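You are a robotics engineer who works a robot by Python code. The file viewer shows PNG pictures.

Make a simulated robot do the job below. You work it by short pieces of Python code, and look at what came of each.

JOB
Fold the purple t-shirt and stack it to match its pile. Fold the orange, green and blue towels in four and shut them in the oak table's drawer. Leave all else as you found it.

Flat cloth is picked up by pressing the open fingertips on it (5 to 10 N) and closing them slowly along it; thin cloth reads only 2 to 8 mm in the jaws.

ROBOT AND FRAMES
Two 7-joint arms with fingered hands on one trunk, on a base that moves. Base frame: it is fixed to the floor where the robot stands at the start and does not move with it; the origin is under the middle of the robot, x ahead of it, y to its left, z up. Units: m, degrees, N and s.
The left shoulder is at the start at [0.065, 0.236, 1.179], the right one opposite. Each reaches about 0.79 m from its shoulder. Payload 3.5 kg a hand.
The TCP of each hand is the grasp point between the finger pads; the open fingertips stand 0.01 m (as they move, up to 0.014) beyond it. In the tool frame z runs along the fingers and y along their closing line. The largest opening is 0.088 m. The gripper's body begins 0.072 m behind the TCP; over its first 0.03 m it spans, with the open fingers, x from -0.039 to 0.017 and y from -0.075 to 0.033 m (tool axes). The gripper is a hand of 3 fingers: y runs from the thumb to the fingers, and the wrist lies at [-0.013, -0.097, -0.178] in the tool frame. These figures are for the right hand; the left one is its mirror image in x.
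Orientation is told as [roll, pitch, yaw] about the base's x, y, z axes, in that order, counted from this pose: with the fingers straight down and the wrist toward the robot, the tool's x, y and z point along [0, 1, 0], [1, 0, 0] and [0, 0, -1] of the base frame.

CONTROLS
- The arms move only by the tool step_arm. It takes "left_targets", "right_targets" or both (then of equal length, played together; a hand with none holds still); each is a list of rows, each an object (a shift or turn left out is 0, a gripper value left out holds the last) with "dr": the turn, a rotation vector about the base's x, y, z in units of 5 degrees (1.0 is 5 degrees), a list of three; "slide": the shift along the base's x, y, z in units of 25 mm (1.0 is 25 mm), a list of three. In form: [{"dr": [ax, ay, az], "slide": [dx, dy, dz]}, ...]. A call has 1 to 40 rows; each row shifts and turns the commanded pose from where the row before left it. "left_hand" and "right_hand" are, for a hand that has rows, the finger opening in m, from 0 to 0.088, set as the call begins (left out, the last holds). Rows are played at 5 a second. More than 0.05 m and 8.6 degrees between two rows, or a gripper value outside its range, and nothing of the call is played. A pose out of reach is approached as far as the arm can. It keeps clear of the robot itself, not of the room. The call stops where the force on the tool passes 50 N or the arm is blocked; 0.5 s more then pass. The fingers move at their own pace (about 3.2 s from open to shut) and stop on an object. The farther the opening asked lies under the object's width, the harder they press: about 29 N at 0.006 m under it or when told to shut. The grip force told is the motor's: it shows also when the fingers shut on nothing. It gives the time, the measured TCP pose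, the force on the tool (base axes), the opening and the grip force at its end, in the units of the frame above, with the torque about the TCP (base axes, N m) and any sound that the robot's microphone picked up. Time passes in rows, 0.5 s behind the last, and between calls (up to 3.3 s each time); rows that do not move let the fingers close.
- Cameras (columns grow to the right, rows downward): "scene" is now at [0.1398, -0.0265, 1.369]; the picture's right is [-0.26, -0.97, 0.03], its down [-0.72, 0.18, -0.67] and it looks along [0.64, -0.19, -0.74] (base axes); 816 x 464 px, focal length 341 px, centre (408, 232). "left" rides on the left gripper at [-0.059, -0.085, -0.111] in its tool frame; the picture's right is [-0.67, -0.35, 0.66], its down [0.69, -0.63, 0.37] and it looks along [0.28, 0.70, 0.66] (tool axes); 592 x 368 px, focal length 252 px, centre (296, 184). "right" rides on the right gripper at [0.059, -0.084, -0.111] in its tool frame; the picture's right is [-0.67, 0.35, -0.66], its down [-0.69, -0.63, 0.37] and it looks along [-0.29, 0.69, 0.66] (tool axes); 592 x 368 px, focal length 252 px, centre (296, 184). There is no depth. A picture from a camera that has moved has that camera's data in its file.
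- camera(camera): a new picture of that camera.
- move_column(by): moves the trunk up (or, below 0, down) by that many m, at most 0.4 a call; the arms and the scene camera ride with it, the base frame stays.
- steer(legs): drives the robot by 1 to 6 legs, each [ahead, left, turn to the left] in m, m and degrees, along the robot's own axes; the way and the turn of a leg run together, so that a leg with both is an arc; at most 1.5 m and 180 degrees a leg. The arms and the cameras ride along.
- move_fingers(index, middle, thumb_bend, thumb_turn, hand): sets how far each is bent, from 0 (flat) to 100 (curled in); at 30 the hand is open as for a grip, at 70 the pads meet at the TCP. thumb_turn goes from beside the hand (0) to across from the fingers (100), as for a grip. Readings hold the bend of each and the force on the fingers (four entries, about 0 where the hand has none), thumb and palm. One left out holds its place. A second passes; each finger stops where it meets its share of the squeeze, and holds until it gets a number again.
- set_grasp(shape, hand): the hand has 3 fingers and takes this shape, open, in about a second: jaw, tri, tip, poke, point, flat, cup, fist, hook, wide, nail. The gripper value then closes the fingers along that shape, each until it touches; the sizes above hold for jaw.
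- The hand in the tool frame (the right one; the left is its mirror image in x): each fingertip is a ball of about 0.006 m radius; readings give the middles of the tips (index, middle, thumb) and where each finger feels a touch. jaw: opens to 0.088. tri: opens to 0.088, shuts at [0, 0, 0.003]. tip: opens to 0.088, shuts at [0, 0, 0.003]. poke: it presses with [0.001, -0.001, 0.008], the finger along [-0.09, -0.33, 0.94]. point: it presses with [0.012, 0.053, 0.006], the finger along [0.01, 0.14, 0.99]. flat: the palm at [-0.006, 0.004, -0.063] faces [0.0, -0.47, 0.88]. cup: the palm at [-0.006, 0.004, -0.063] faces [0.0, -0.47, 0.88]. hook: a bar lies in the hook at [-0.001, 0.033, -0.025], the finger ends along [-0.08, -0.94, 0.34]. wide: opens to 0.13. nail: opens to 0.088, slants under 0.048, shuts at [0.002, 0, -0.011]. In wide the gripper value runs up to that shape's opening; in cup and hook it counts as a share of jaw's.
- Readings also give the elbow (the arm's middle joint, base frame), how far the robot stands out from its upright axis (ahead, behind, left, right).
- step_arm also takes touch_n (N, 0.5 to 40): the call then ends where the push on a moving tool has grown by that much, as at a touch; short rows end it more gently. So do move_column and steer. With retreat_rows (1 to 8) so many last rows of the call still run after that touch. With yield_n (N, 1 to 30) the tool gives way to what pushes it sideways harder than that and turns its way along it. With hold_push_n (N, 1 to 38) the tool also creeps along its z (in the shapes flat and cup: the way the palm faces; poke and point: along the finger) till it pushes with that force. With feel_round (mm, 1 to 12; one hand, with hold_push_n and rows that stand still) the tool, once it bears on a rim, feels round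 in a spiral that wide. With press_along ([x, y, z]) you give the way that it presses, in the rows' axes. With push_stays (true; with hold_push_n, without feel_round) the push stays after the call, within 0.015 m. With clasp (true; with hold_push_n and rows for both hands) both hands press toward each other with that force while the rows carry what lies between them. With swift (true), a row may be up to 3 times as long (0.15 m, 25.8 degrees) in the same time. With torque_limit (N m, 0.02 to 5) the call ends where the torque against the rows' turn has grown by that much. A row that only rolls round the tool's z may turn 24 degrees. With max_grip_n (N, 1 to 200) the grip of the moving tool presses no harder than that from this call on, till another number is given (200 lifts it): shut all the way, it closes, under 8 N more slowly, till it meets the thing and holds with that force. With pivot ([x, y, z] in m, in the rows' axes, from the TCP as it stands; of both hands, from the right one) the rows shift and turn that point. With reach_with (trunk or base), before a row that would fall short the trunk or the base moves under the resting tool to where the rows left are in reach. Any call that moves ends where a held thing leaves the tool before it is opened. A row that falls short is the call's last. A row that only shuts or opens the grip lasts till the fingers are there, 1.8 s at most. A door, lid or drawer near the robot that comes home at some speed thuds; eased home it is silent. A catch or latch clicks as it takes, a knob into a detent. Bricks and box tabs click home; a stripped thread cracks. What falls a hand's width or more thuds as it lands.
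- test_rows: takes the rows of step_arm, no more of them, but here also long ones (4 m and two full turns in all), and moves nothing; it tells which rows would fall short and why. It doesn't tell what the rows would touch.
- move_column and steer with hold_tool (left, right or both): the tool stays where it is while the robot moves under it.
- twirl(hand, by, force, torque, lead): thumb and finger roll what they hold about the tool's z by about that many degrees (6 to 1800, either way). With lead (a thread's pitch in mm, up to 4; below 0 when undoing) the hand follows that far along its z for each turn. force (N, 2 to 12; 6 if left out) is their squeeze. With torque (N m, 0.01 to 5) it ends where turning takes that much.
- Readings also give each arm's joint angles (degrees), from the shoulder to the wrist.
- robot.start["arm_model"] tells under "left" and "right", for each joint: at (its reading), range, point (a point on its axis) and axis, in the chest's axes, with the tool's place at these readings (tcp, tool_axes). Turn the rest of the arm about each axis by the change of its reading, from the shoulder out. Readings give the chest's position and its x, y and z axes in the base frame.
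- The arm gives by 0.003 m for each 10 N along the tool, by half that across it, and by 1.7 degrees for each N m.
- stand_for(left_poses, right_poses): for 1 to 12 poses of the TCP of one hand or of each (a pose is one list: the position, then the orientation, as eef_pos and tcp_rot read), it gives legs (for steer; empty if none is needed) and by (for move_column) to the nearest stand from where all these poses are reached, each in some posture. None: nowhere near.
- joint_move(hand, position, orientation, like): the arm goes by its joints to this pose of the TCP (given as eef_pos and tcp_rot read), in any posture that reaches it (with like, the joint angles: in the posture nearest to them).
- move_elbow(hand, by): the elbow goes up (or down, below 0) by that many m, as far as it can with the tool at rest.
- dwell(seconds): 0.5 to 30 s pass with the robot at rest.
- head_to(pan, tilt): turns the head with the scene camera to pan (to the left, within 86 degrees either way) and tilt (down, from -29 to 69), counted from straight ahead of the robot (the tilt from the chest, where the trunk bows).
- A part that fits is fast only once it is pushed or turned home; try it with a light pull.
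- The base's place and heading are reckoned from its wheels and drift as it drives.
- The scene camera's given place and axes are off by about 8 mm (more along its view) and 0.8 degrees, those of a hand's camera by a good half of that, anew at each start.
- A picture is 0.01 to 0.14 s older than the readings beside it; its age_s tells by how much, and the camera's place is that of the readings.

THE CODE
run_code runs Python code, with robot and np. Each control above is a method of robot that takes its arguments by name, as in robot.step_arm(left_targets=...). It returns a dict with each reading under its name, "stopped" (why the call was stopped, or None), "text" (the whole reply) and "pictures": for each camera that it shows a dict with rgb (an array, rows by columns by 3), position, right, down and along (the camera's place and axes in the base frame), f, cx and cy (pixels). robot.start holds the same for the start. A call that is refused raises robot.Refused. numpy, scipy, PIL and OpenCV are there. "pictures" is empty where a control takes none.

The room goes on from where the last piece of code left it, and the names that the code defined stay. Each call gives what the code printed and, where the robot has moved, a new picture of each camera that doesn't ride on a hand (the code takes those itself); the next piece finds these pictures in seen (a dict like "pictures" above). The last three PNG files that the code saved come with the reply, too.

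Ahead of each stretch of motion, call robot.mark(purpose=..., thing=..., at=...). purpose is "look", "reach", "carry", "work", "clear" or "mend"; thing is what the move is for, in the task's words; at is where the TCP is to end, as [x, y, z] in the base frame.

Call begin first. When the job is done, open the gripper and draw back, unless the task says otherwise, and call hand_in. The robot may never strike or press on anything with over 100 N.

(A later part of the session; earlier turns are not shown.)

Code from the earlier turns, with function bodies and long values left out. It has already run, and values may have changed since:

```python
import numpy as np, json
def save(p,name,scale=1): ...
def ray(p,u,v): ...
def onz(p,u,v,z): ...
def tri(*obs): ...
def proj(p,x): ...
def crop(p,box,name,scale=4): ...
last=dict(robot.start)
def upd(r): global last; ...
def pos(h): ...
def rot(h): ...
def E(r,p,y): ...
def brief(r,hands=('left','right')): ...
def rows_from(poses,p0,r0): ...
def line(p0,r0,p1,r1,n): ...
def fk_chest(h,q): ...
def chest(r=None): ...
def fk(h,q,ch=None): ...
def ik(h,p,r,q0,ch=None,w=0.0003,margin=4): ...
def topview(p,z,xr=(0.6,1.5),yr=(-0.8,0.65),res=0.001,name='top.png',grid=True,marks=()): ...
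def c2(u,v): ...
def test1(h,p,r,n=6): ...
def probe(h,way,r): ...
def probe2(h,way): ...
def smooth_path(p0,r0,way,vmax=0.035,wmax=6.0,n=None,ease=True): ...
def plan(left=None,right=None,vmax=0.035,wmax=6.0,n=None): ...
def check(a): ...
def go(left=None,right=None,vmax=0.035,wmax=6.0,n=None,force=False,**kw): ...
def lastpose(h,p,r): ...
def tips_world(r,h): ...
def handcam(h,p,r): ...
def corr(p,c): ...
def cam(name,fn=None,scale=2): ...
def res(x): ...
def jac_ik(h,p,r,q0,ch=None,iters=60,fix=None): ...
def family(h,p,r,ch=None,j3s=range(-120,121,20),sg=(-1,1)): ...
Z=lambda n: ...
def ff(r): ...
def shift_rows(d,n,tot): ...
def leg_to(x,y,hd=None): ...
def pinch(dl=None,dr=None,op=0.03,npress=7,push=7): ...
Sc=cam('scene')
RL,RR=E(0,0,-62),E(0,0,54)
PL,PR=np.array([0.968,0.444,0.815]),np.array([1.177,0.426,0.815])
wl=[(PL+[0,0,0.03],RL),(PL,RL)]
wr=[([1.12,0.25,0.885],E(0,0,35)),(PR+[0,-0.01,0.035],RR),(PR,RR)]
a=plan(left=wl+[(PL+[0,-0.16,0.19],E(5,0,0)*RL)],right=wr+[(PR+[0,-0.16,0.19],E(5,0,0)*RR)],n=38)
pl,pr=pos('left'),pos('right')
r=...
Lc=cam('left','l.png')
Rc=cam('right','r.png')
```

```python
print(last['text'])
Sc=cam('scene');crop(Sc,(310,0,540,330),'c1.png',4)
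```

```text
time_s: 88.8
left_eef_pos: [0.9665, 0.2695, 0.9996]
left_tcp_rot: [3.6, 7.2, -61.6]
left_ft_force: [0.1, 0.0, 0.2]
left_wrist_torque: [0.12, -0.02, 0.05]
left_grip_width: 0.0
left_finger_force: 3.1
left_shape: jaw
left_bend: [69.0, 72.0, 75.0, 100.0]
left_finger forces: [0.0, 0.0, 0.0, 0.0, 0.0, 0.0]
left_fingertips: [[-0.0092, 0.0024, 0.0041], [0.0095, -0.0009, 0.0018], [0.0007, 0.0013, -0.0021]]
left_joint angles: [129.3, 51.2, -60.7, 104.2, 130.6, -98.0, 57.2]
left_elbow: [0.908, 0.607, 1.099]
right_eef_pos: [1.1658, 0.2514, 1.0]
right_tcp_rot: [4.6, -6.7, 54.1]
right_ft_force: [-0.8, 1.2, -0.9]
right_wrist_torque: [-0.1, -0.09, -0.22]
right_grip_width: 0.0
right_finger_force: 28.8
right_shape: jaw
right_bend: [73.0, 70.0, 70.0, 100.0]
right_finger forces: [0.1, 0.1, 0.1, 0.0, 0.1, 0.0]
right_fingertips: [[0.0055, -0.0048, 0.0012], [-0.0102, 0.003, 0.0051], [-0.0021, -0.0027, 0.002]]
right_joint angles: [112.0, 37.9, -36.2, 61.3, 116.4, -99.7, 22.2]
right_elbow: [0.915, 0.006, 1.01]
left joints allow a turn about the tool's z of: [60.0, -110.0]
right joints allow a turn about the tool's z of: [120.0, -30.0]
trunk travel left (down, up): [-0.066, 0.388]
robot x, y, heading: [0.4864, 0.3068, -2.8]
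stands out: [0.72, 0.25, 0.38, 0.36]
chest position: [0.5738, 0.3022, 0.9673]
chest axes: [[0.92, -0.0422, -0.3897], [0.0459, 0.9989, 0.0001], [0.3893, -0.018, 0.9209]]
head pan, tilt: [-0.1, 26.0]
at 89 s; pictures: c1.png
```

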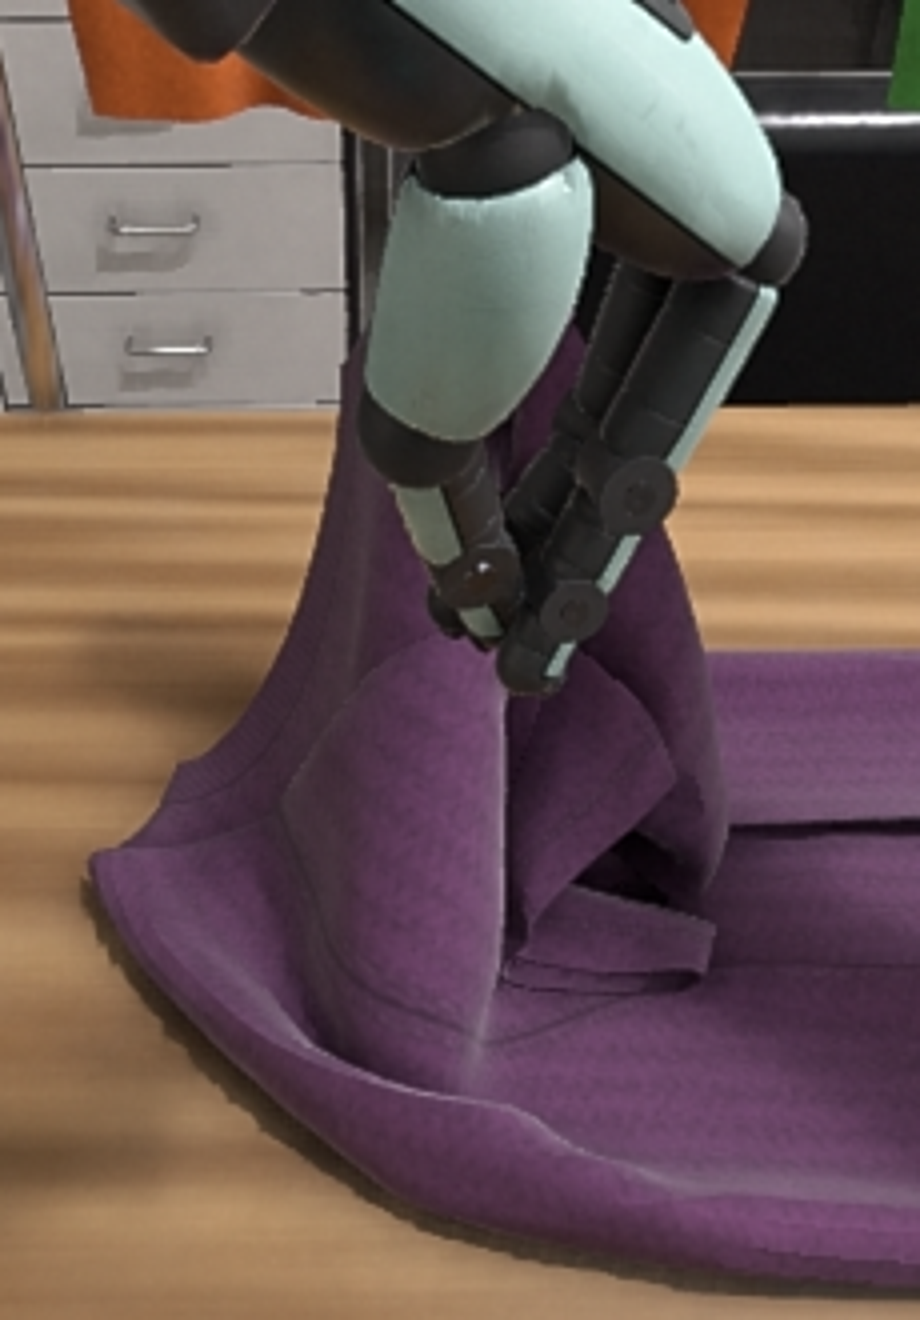

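```python
print('corner',tri((Sc,332.5,214),(Lc,328,363),(Rc,117,180.5)))
print('neck pt',tri((Sc,354,191),(Lc,295,335),(Rc,165,209)))
print('flap seam',tri((Sc,381,199),(Lc,308,306),(Rc,117,229)))
topview(Sc,0.808,xr=(0.85,1.3),yr=(0.1,0.55),res=0.0005)
topview(Rc,0.808,xr=(0.85,1.3),yr=(0.1,0.55),res=0.0005,name='top2.png')
```

```text
corner (array([1.0944, 0.3857, 0.8122]), [0.0016, 0.0019, 0.0006])
neck pt (array([1.1476, 0.3598, 0.8068]), [0.0005, 0.0002, 0.0005])
flap seam (array([1.099 , 0.3193, 0.8341]), [0.0019, 0.0018, 0.0001])
at 89 s; pictures: top.png, top2.png
```

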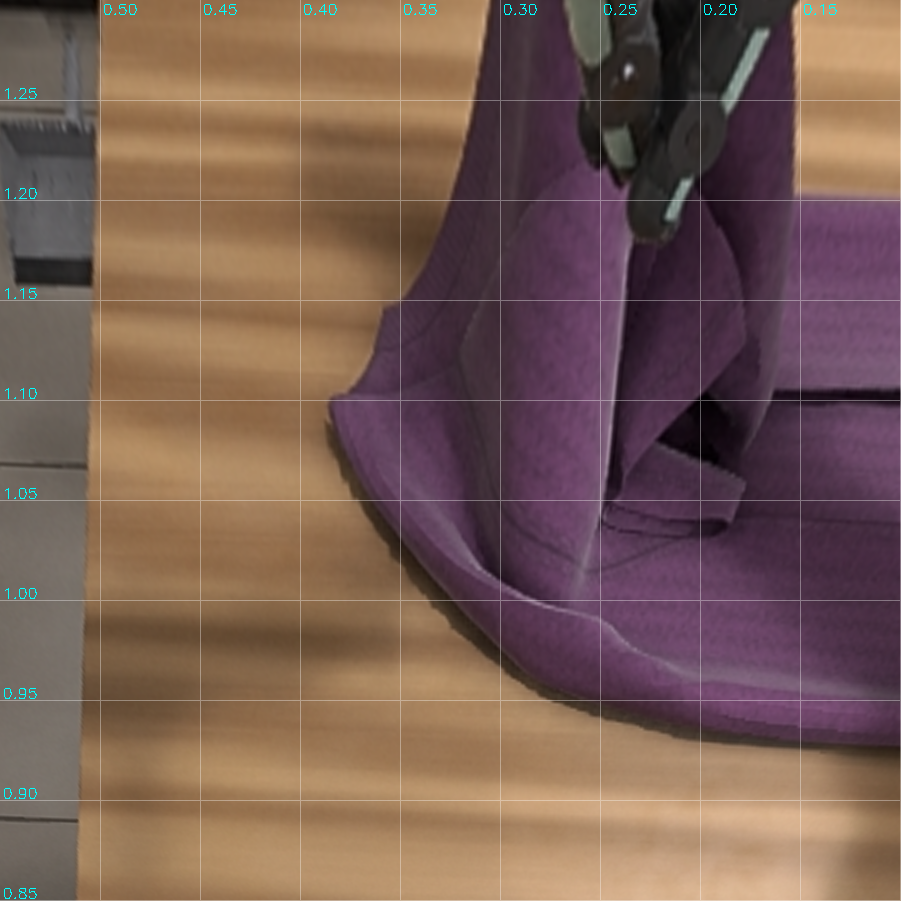

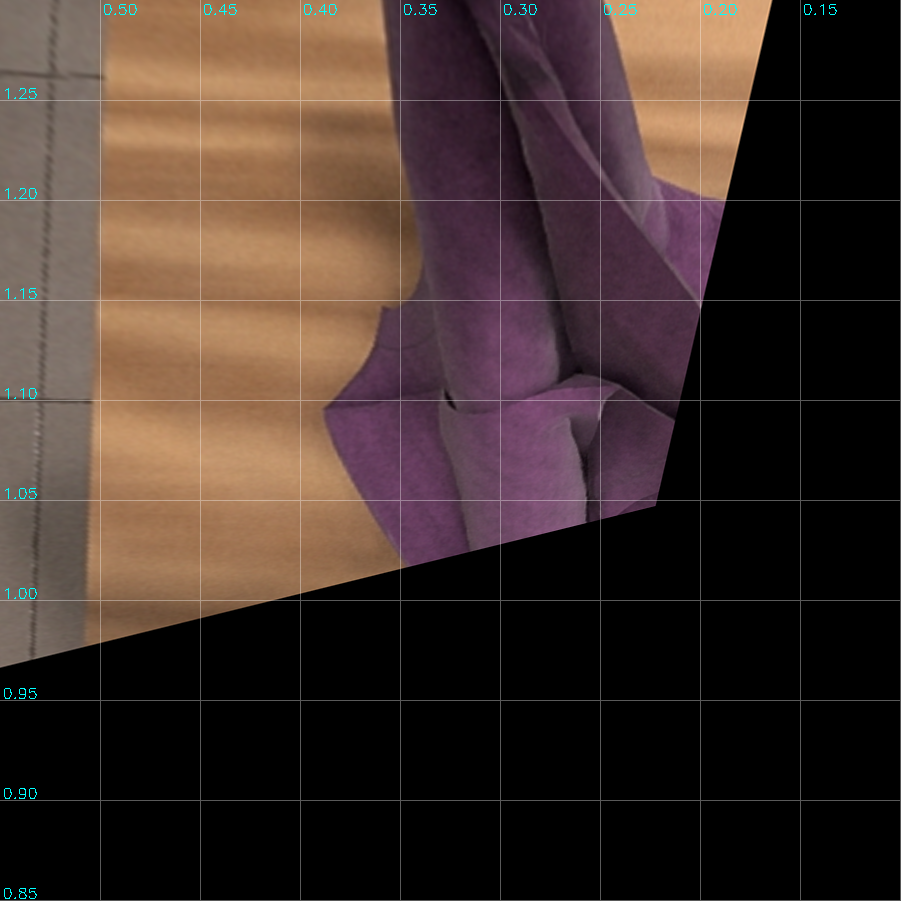

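```python
def pinch(dl=None,dr=None,op=0.03,npress=7,push=7,grip=12):
    hs=[h for h,d in (('left',dl),('right',dr)) if d is not None]
    r=upd(robot.step_arm(**{h+'_targets':Z(npress) for h in hs},hold_push_n=push));brief(r,hs)
    if min(r[h+'_ft_force'][2] for h in hs)<push-2.5:
        r=upd(robot.step_arm(**{h+'_targets':Z(5) for h in hs},hold_push_n=push));brief(r,hs)
    n=max(3,int(round(op/0.088*16)))
    a={}
    for h,d in (('left',dl),('right',dr)):
        if d is not None: a[h+'_targets']=shift_rows(d,n,n+3);a[h+'_hand']=0
    r=upd(robot.step_arm(**a,hold_push_n=push,max_grip_n=grip));brief(r,hs)
    for h in hs: print('   tips',h,r[h+'_fingertips'])
    return r
robot.mark(purpose='mend',thing='purple t-shirt (dropped near shoulder)',at=[1.092,0.36,0.812])
RL=E(0,0,-103)
r=go(left=[([1.02,0.37,0.92],E(0,0,-85)),([1.088,0.368,0.86],RL),([1.092,0.360,0.815],RL)],right=[(pos('right'),rot('right'))],left_hand=0.032,max_grip_n=14)
print(r['right_fingertips'])
Lc=cam('left','l.png');Rc=cam('right','r.png')
```

```text
t=92.3 stopped=None base=[0.4864, 0.3068, -2.8] chest=[0.5743, 0.3025, 0.9673]
  left p=[1.0917, 0.3604, 0.8153] r=[0.1, -0.1, -103.0] F=[-0.3, -1.0, 0.4] w=0.0318 gf=0.0 q=[91.5, 48.4, -46.0, 80.4, 136.3, -99.7, -20.1] elb=[0.92, 0.645, 0.923]
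  right p=[1.1665, 0.2523, 0.9991] r=[4.6, -6.6, 54.1] F=[-0.4, -0.1, 0.6] w=0.0 gf=14.1 q=[111.9, 37.8, -36.2, 61.3, 116.3, -99.6, 22.1] elb=[0.915, 0.006, 1.01]
[[0.0042, -0.0032, 0.0009], [-0.0104, 0.004, 0.0055], [-0.0021, -0.0027, 0.002]]
at 92 s; pictures: scene, l.png, r.png
```

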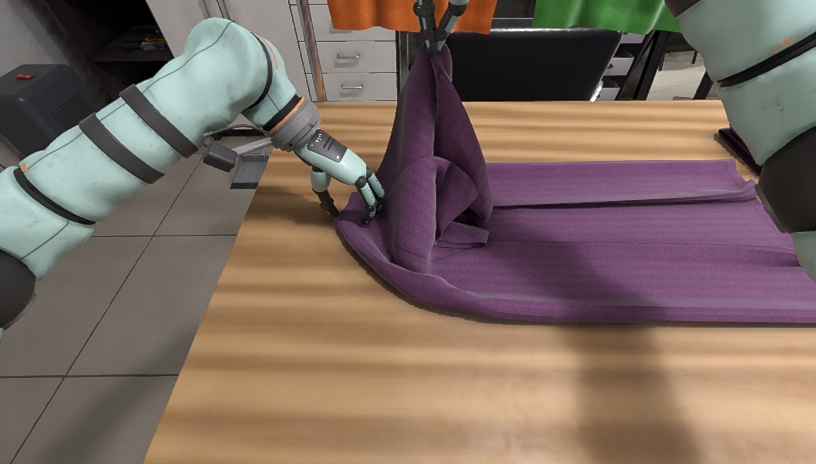

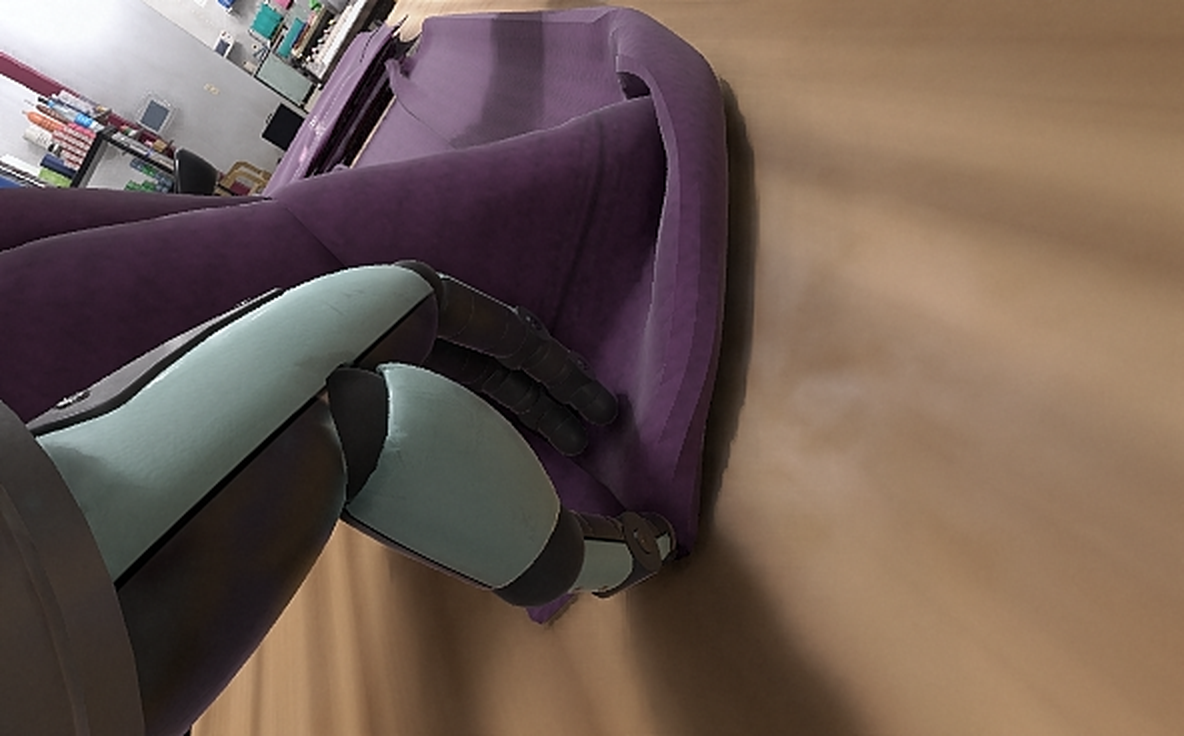

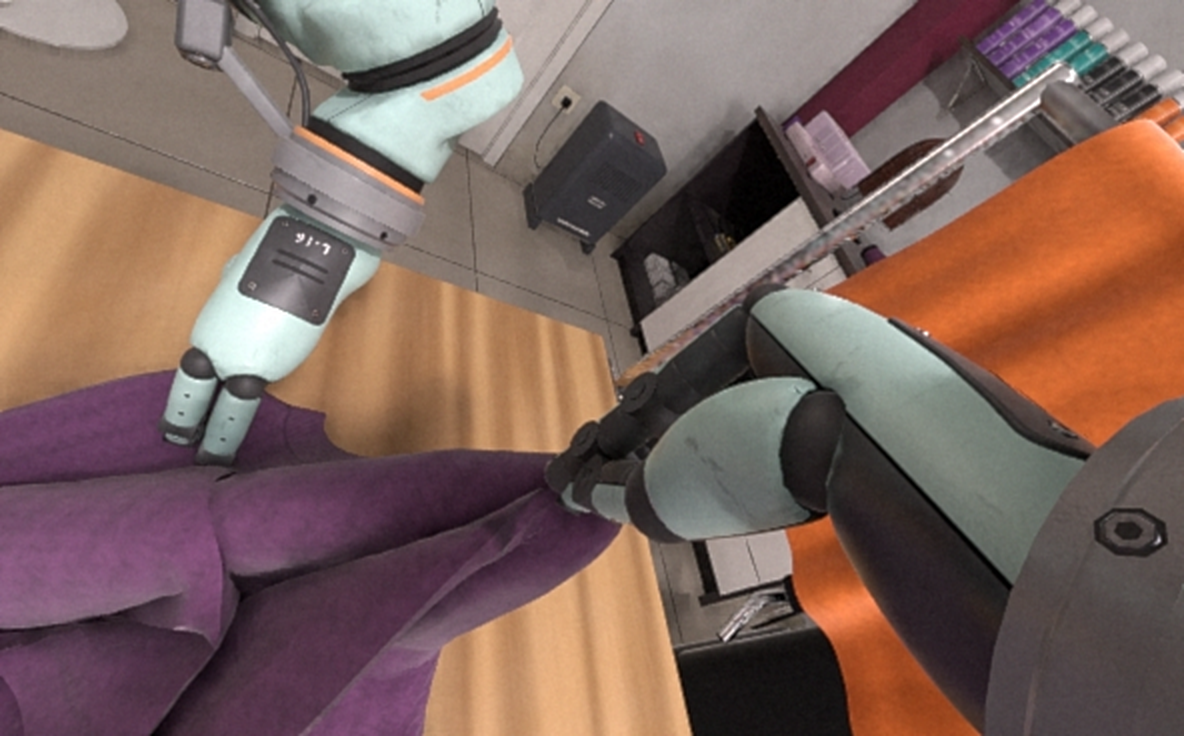

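```python
r=pinch([-0.002,-0.008,0],None,0.032,grip=12)
RL=E(0,0,-50)
r=go(left=[([1.075,0.345,0.845],E(0,0,-95)),([1.01,0.31,0.925],E(0,0,-70)),([0.964,0.272,1.0],E(8,0,0)*RL)],vmax=0.018);print(r['left_fingertips'])
Lc=cam('left','l.png');Rc=cam('right','r.png')
```

```text
t=94.0 stopped=None base=[0.4864, 0.3068, -2.8] chest=[0.5735, 0.3026, 0.9674]
  left p=[1.0917, 0.3598, 0.8126] r=[0.1, -0.4, -103.0] F=[-0.3, -1.1, 6.4] w=0.0314 gf=0.0 q=[91.1, 48.1, -45.8, 80.1, 136.1, -99.5, -20.6] elb=[0.92, 0.645, 0.9201]
t=96.4 stopped=None base=[0.4864, 0.3068, -2.8] chest=[0.5736, 0.3023, 0.9674]
  left p=[1.0902, 0.3524, 0.8129] r=[0.2, -0.1, -103.0] F=[-0.7, 0.6, 7.2] w=0.0 gf=11.9 q=[91.5, 47.3, -46.2, 80.4, 135.3, -99.0, -19.8] elb=[0.921, 0.64, 0.921]
   tips left [[-0.0068, 0.0021, 0.0036], [0.0087, 0.0006, 0.0038], [0.0001, -0.0092, 0.0033]]
t=100.5 stopped=None base=[0.4864, 0.3068, -2.8] chest=[0.5738, 0.3021, 0.9673]
  left p=[0.9638, 0.2721, 0.9973] r=[5.3, 6.0, -49.5] F=[-1.7, -0.6, -1.1] w=0.0 gf=12.2 q=[133.1, 52.1, -64.5, 108.1, 126.7, -99.2, 72.2] elb=[0.9, 0.607, 1.114]
  right p=[1.167, 0.2525, 0.9989] r=[4.6, -6.7, 54.1] F=[-0.1, 0.9, -0.8] w=0.0 gf=14.0 q=[112.0, 37.6, -36.2, 60.9, 116.2, -99.5, 21.9] elb=[0.915, 0.007, 1.01]
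[[-0.0072, 0.0017, 0.0029], [0.0092, -0.0025, 0.0024], [0.0011, -0.0082, 0.0036]]
at 101 s; pictures: scene, l.png, r.png
```

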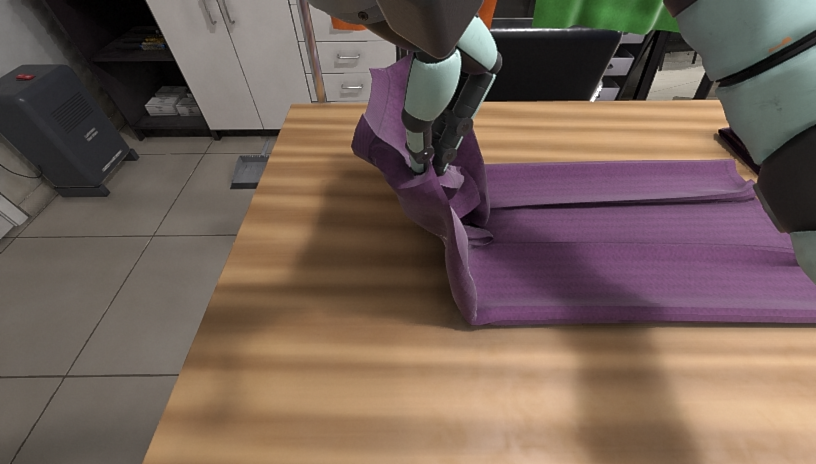

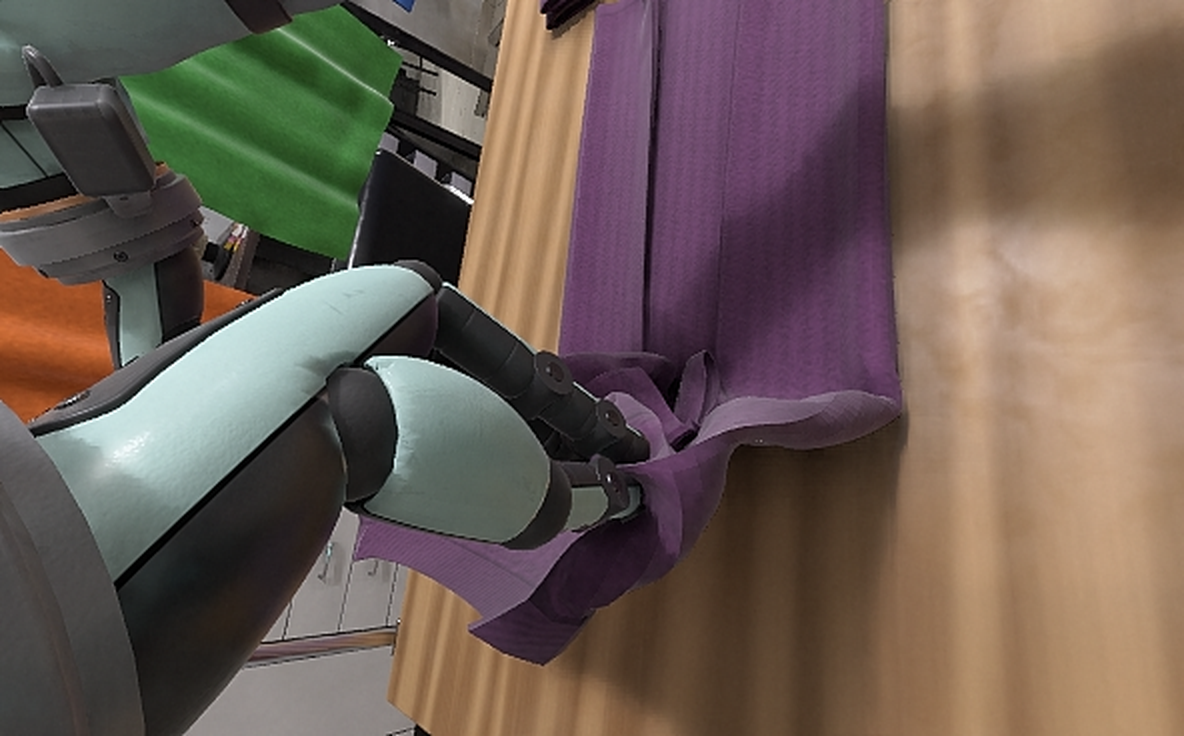

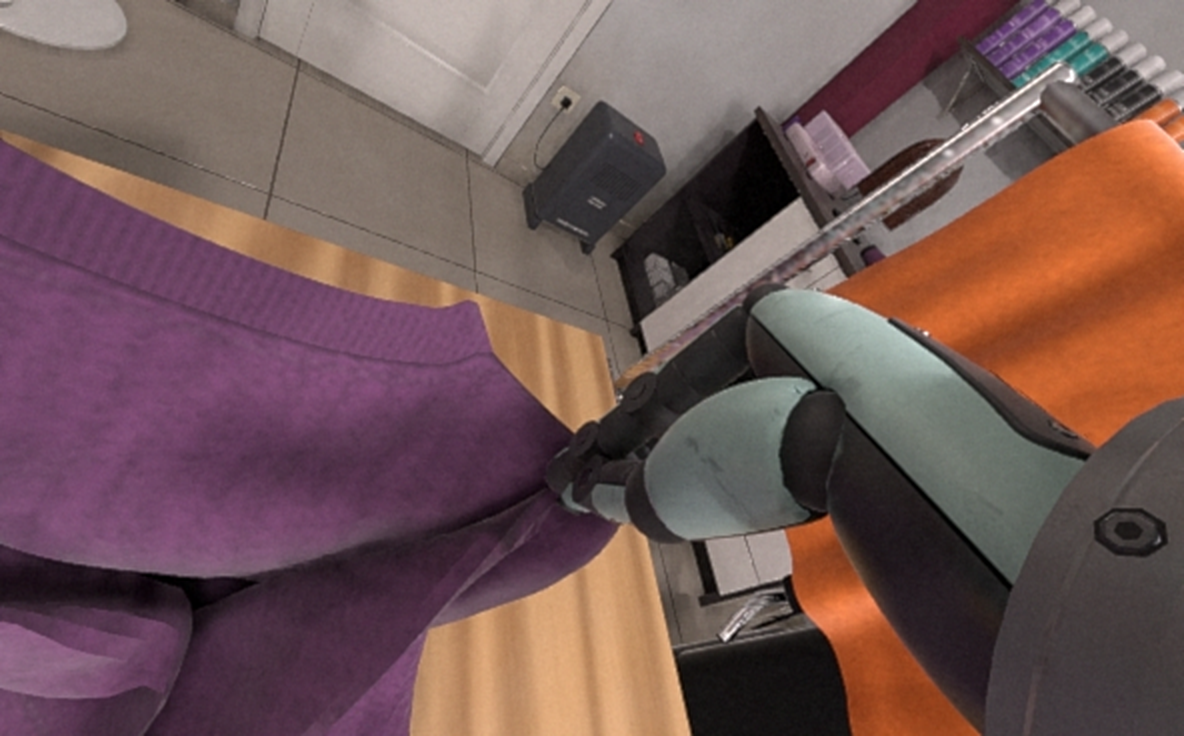

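```python
Sc=cam('scene');crop(Sc,(330,30,520,340),'c1.png',4);crop(Lc,(160,150,470,350),'c2.png',4)
print('far neck',tri((Sc,370,69.5),(Lc,178,279),(Rc,237,151)))
print('near neck',tri((Sc,351,146),(Lc,235,314)),tri((Sc,355,155),(Lc,272,332)))
print('foot near',tri((Sc,473,325),(Lc,451,205)))
```

```text
far neck (array([1.1449, 0.3214, 0.9835]), [0.0011, 0.0004, 0.0007])
near neck (array([1.0895, 0.3465, 0.9353]), [0.0094, 0.0094]) (array([0.9874, 0.3288, 0.9896]), [0.0035, 0.0035])
foot near (array([0.9255, 0.2236, 0.8152]), [0.0019, 0.0019])
at 102 s; pictures: c1.png, c2.png
```

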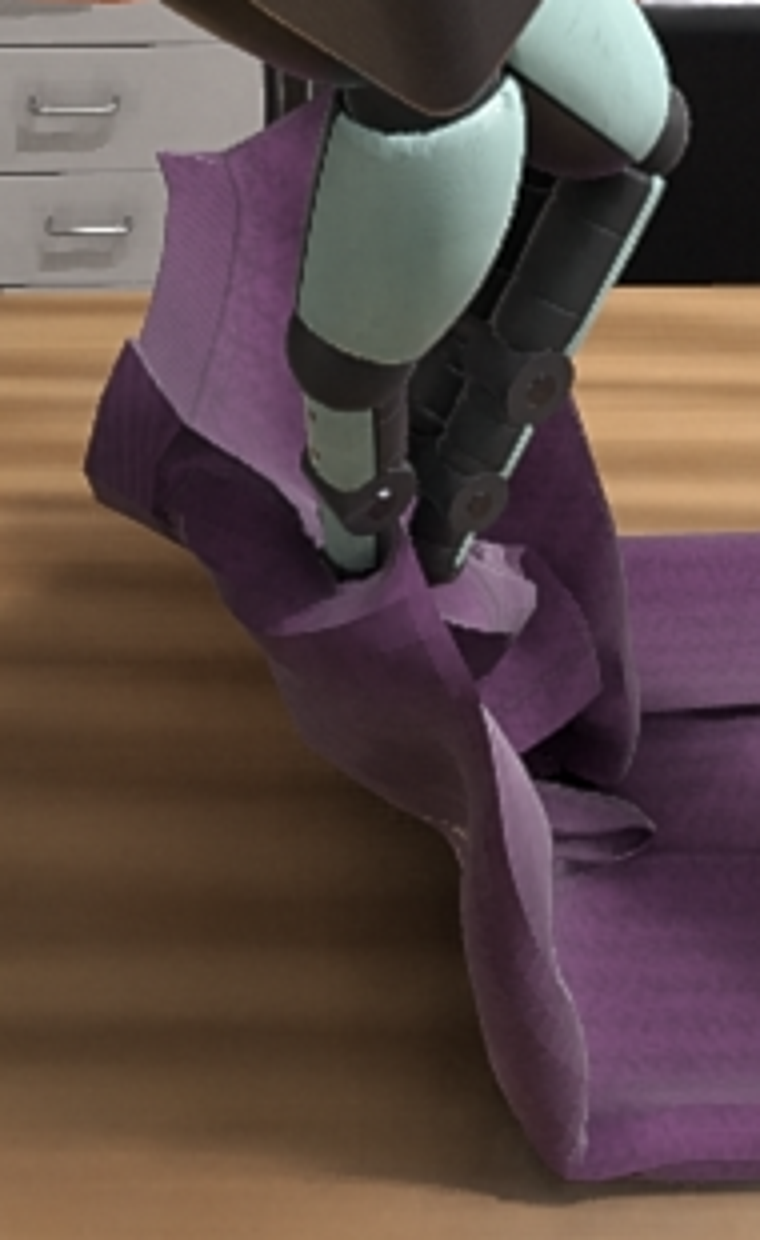

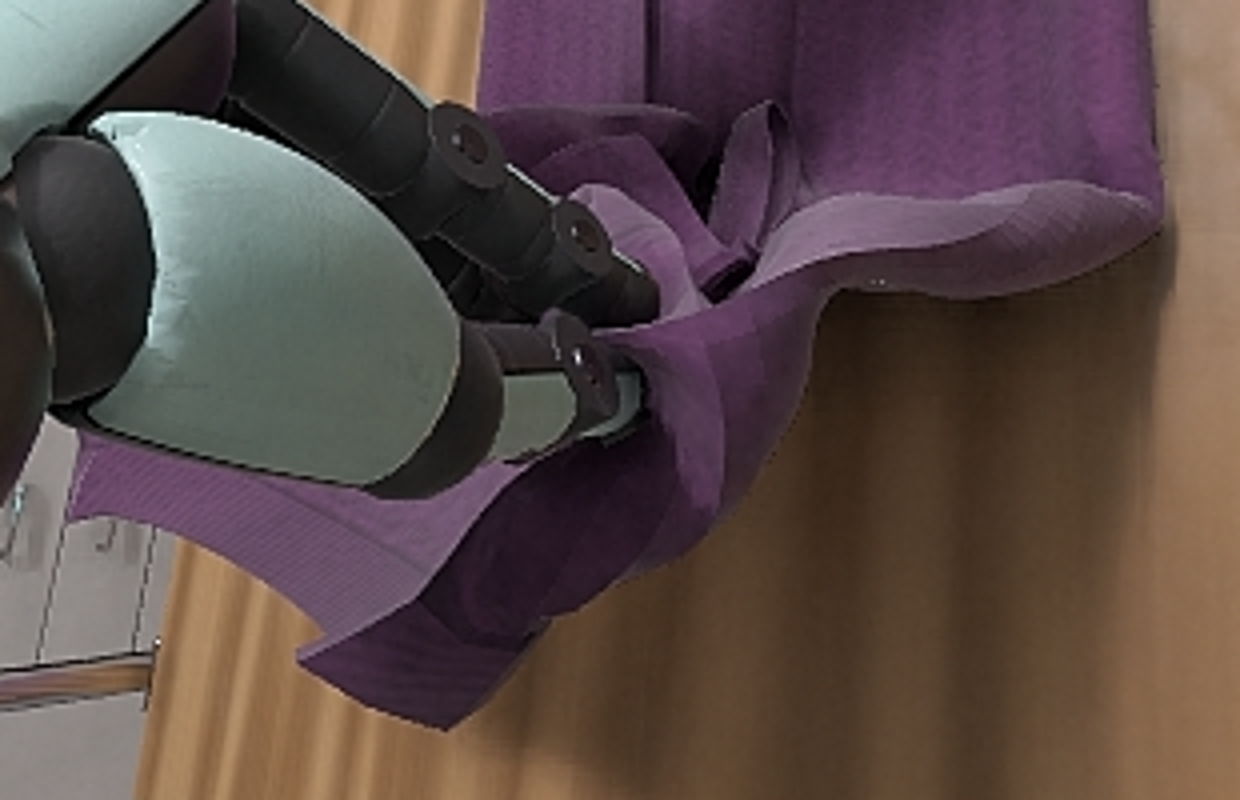

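```python
robot.mark(purpose='work',thing='purple t-shirt (fold in half)',at=[1.15,-0.17,0.825])
r=upd(robot.steer(legs=[leg_to(0.458,0.03)]));brief(r);print(r['left_fingertips'],r['right_fingertips'])
Sc=cam('scene');topview(Sc,0.808,xr=(0.85,1.3),yr=(-0.45,0.35),res=0.0006)
Lc=cam('left','l.png');Rc=cam('right','r.png')
```

```text
t=104.0 stopped=None base=[0.454, 0.0387, -2.5] chest=[0.546, 0.0286, 0.9674]
  left p=[0.9358, -0.0008, 0.9973] r=[5.3, 6.2, -49.6] F=[0.9, 1.2, 0.7] w=0.0 gf=12.1 q=[133.1, 52.1, -64.5, 107.9, 126.9, -99.2, 72.0] elb=[0.872, 0.334, 1.114]
  right p=[1.1393, -0.02, 0.9991] r=[4.6, -6.7, 54.2] F=[0.9, 1.7, -1.0] w=0.0 gf=14.0 q=[112.0, 37.7, -36.2, 60.9, 116.2, -99.5, 21.9] elb=[0.888, -0.265, 1.01]
[[-0.0072, 0.0017, 0.0029], [0.0092, -0.0025, 0.0024], [0.0011, -0.0082, 0.0036]] [[0.0042, -0.0032, 0.0009], [-0.0104, 0.004, 0.0055], [-0.0021, -0.0027, 0.002]]
at 104 s; pictures: scene, top.png, l.png, r.png
```

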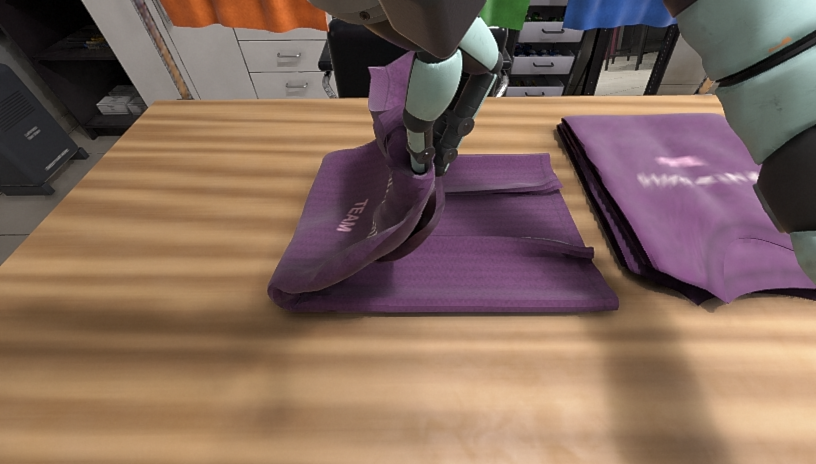

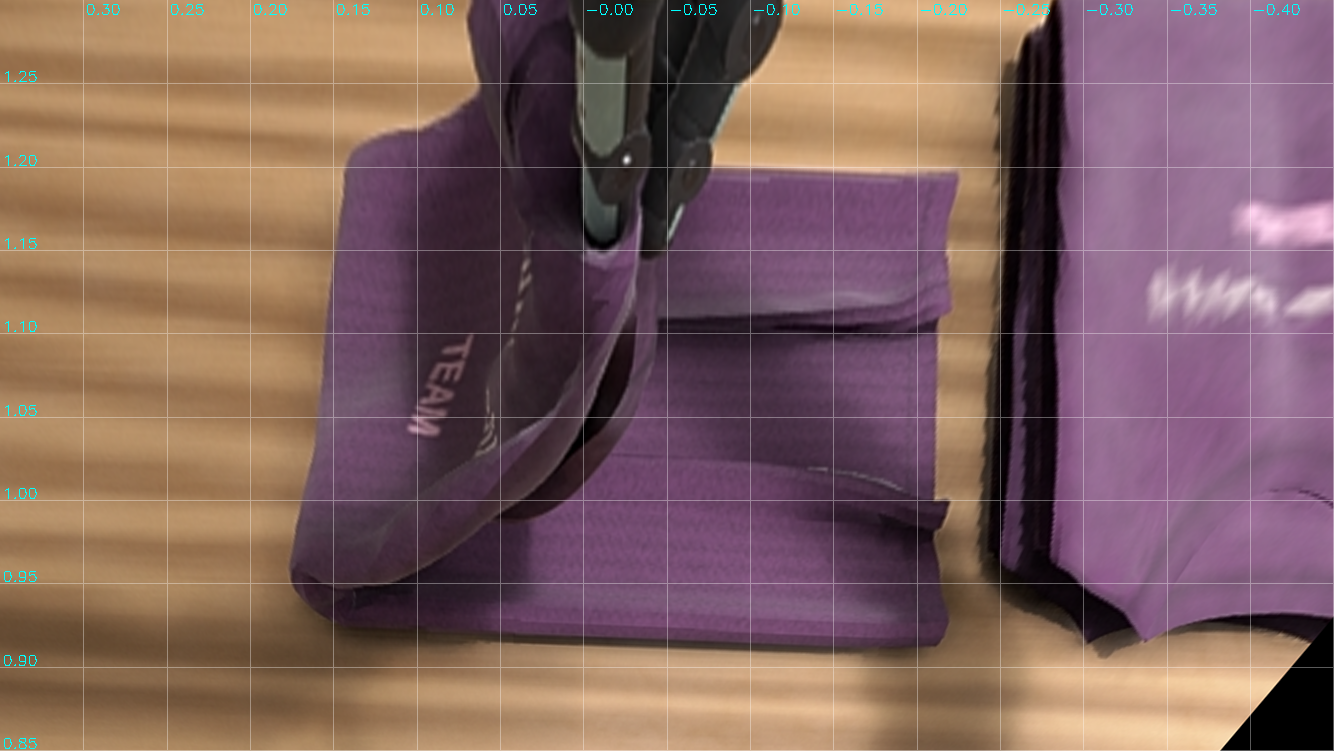

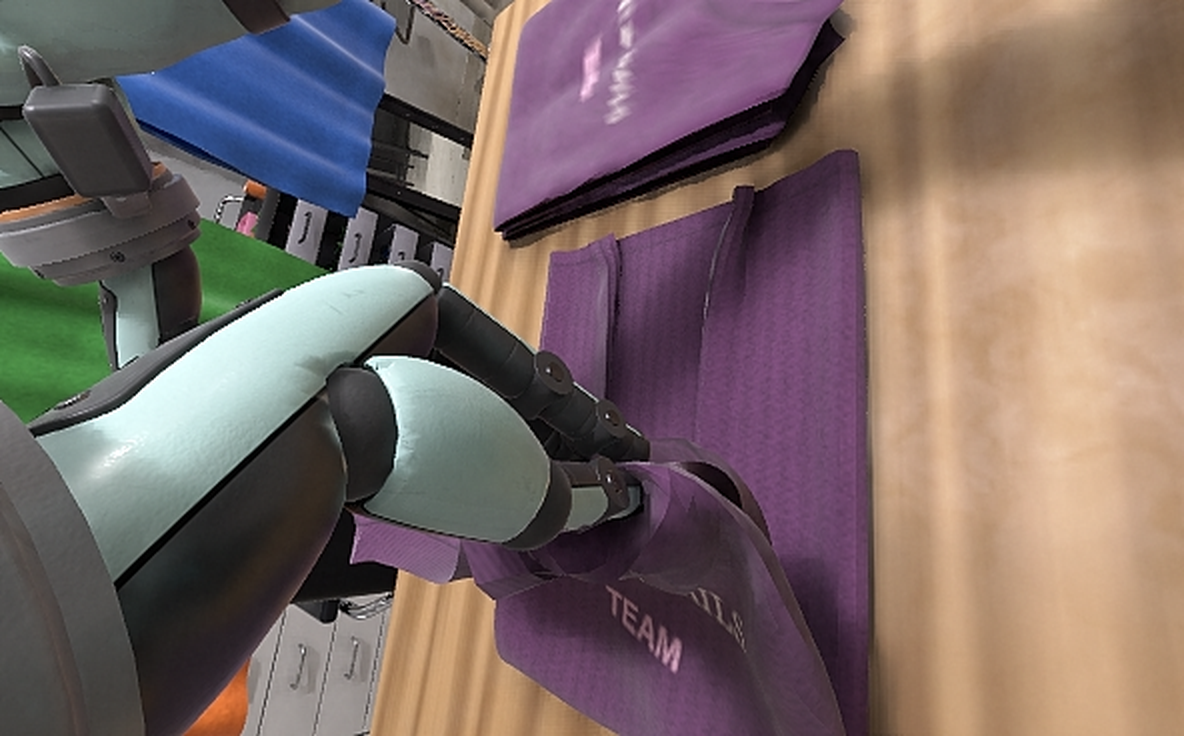

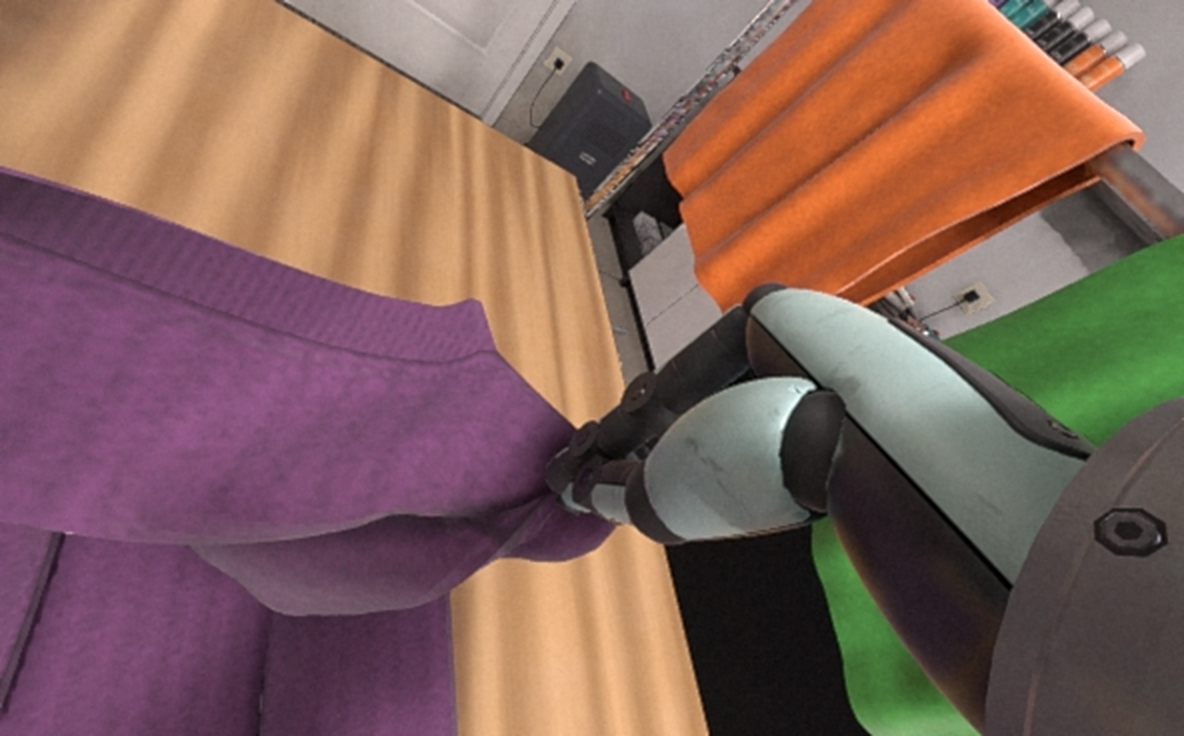

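```python
RL,RR=E(0,0,-50),E(0,0,54)
r=go(left=[([0.935,-0.10,0.925],E(25,0,0)*RL),([0.932,-0.168,0.848],E(45,0,0)*RL)],right=[([1.149,-0.108,0.925],E(22,0,0)*RR),([1.151,-0.168,0.848],E(38,0,0)*RR)],vmax=0.018)
print(r['left_fingertips'],r['right_fingertips'])
Sc=cam('scene');topview(Sc,0.815,xr=(0.85,1.3),yr=(-0.45,0.35),res=0.0006)
Lc=cam('left','l.png');Rc=cam('right','r.png')
```

```text
left hand would fall short: row 12, 13, 14, 15, 16 (row 12: the arm would meet the robot's body; short by 0.007 m and 1.0 degrees; no clear posture reaches the last pose from here; it does with the base 0.0 m ahead and -0.1 to the left; it does with the tool turned by [-23.0, -14.0, -14.0] degrees about the base axes; with reach_with the robot looks for a place from which the rows are in reach)
left fingertips at the last pose, as now bent (base frame): [[0.928, -0.169, 0.842], [0.937, -0.161, 0.852], [0.928, -0.161, 0.85]]
right fingertips at the last pose, as now bent (base frame): [[1.145, -0.166, 0.848], [1.161, -0.166, 0.842], [1.151, -0.169, 0.845]]
Traceback (most recent call last):
  File "code51", line 3, in <module>
    r=go(left=[([0.935,-0.10,0.925],E(25,0,0)*RL),([0.932,-0.168,0.848],E(45,0,0)*RL)],right=[([1.149,-0.108,0.925],E(22,0,0)*RR),([1.151,-0.168,0.848],E(38,0,0)*RR)],vmax=0.018)
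  File "code13", line 25, in go
    if not check(a) and not force: raise RuntimeError('not in reach')
                                   ^^^^^^^^^^^^^^^^^^^^^^^^^^^^^^^^^^
RuntimeError: not in reach
at 104 s; pictures: scene
```

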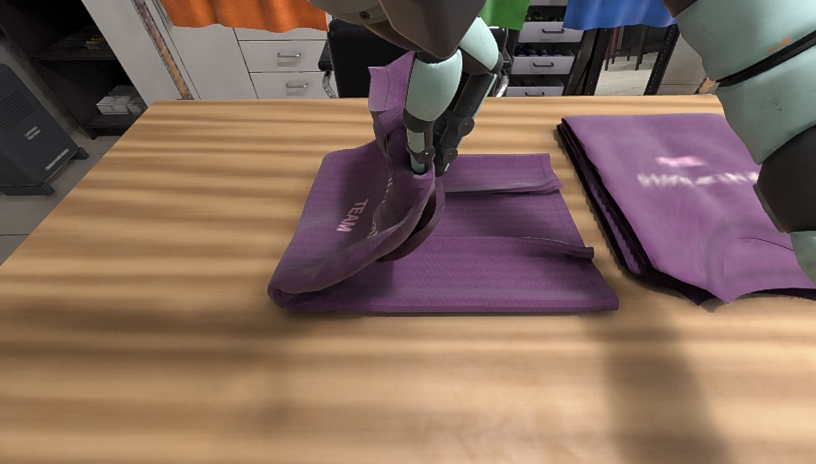

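```python
for rl,yl in [(40,-50),(35,-50),(30,-50),(25,-50),(35,-65),(30,-65),(20,-50)]:
    RL2=E(0,0,yl)
    a=plan(left=[([0.935,-0.10,0.925],E(rl/2,0,0)*RL2),([0.932,-0.168,0.848],E(rl,0,0)*RL2),([0.932,-0.185,0.83],E(rl,0,0)*RL2)],right=[([1.149,-0.108,0.925],E(22,0,0)*RR),([1.151,-0.168,0.848],E(38,0,0)*RR),([1.151,-0.185,0.83],E(38,0,0)*RR)],vmax=0.018)
    print(rl,yl,len(a['left_targets']),robot.test_rows(**a)['text'].split('\n')[0][:170])
```

```text
40 -50 17 left hand would fall short: row 12, 13, 14, 15, 16, 17 (row 12: the arm would meet the robot's body; short by 0.007 m and 2.0 degrees; no clear posture reaches the last p
35 -50 17 left hand would fall short: row 13, 14, 15, 16, 17 (row 13: the arm would meet the robot's body; short by 0.013 m and 2.0 degrees; no clear posture reaches the last pose 
30 -50 17 left hand would fall short: row 15, 16, 17 (row 15: the arm would meet the robot's body; short by 0.014 m and 0.0 degrees; no clear posture reaches the last pose from her
25 -50 17 left hand would fall short: row 17 (row 17: the arm would meet the robot's body; short by 0.009 m and 0.0 degrees; the last pose is in reach with the trunk moved by 0.1 m
35 -65 17 left hand would fall short: row 13, 14, 15, 16, 17 (row 13: the arm would meet the robot's body; short by 0.005 m and 1.0 degrees; no clear posture reaches the last pose 
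30 -65 17 left hand would fall short: row 16, 17 (row 16: the arm would meet the robot's body; short by 0.012 m and 0.0 degrees; no clear posture reaches the last pose from here; i
20 -50 17 every row is in reach
at 104 s; pictures: scene
```

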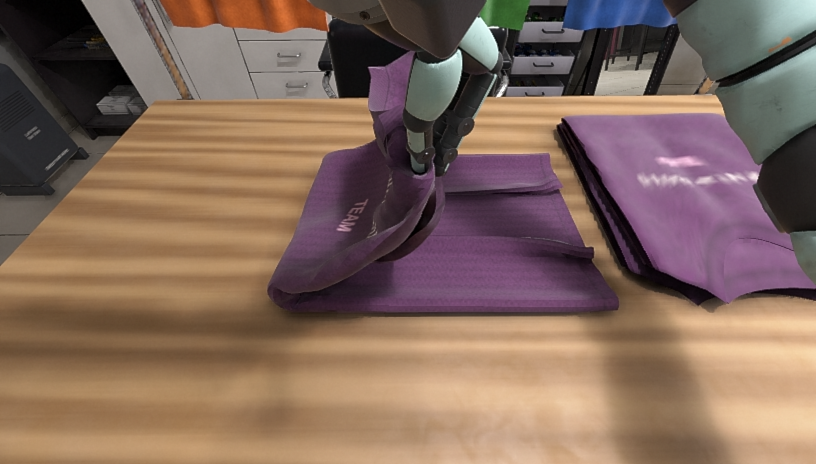

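```python
r=upd(robot.steer(legs=[leg_to(0.44,-0.072)],hold_tool='both'));brief(r)
wl=[([0.935,-0.10,0.925],E(25,0,0)*RL),([0.932,-0.168,0.848],E(45,0,0)*RL)];wr=[([1.149,-0.108,0.925],E(22,0,0)*RR),([1.151,-0.168,0.848],E(38,0,0)*RR)]
print(check(plan(left=wl+[([0.932,-0.19,0.83],E(45,0,0)*RL)],right=wr+[([1.151,-0.19,0.83],E(38,0,0)*RR)],vmax=0.018)))
r=go(left=wl,right=wr,vmax=0.018)
print(r['left_fingertips'],r['right_fingertips'])
Sc=cam('scene');topview(Sc,0.815,xr=(0.85,1.3),yr=(-0.45,0.35),res=0.0006)
Lc=cam('left','l.png');Rc=cam('right','r.png')
```

```text
t=107.2 stopped=None base=[0.4413, -0.0769, -2.5] chest=[0.5321, -0.0785, 0.9674]
  left p=[0.9362, 0.0035, 0.9967] r=[5.1, 6.1, -49.5] F=[0.2, 0.8, -0.4] w=0.0 gf=11.6 q=[125.5, 71.7, -59.2, 115.9, 132.6, -99.4, 60.0] elb=[0.818, 0.323, 1.091]
  right p=[1.1404, -0.015, 0.9992] r=[4.6, -6.6, 54.3] F=[-0.6, 0.3, -0.1] w=0.0 gf=14.2 q=[122.7, 19.6, -38.6, 37.8, 107.8, -92.0, 15.4] elb=[0.872, -0.267, 1.04]
True
t=111.9 stopped=stopped in row 16 (right hand): the arm was blocked (forearm on something outside); the commanded pose is now the measured one base=[0.4413, -0.0768, -2.5] chest=[0.5313, -0.0802, 0.9684]
  left p=[0.9321, -0.1566, 0.8671] r=[28.5, 29.8, -42.3] F=[-0.2, 0.3, -0.3] w=0.0 gf=11.9 q=[136.1, 23.8, -86.1, 89.5, 128.9, -112.8, 74.3] elb=[0.869, 0.077, 1.095]
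  right p=[1.147, -0.1583, 0.8732] r=[21.4, -27.5, 48.7] F=[-0.2, 1.1, 0.3] w=0.0 gf=14.4 q=[83.1, 39.5, -24.9, 69.1, 117.4, -71.1, -2.4] elb=[0.844, -0.429, 0.875]
[[-0.0072, 0.0017, 0.0029], [0.0092, -0.0025, 0.0024], [0.002, -0.0066, 0.0026]] [[0.0042, -0.0032, 0.0009], [-0.0104, 0.004, 0.0055], [-0.0021, -0.0027, 0.002]]
at 112 s; hardest press of base, trunk or arm so far: 68 N; pictures: scene, top.png, l.png, r.png
```

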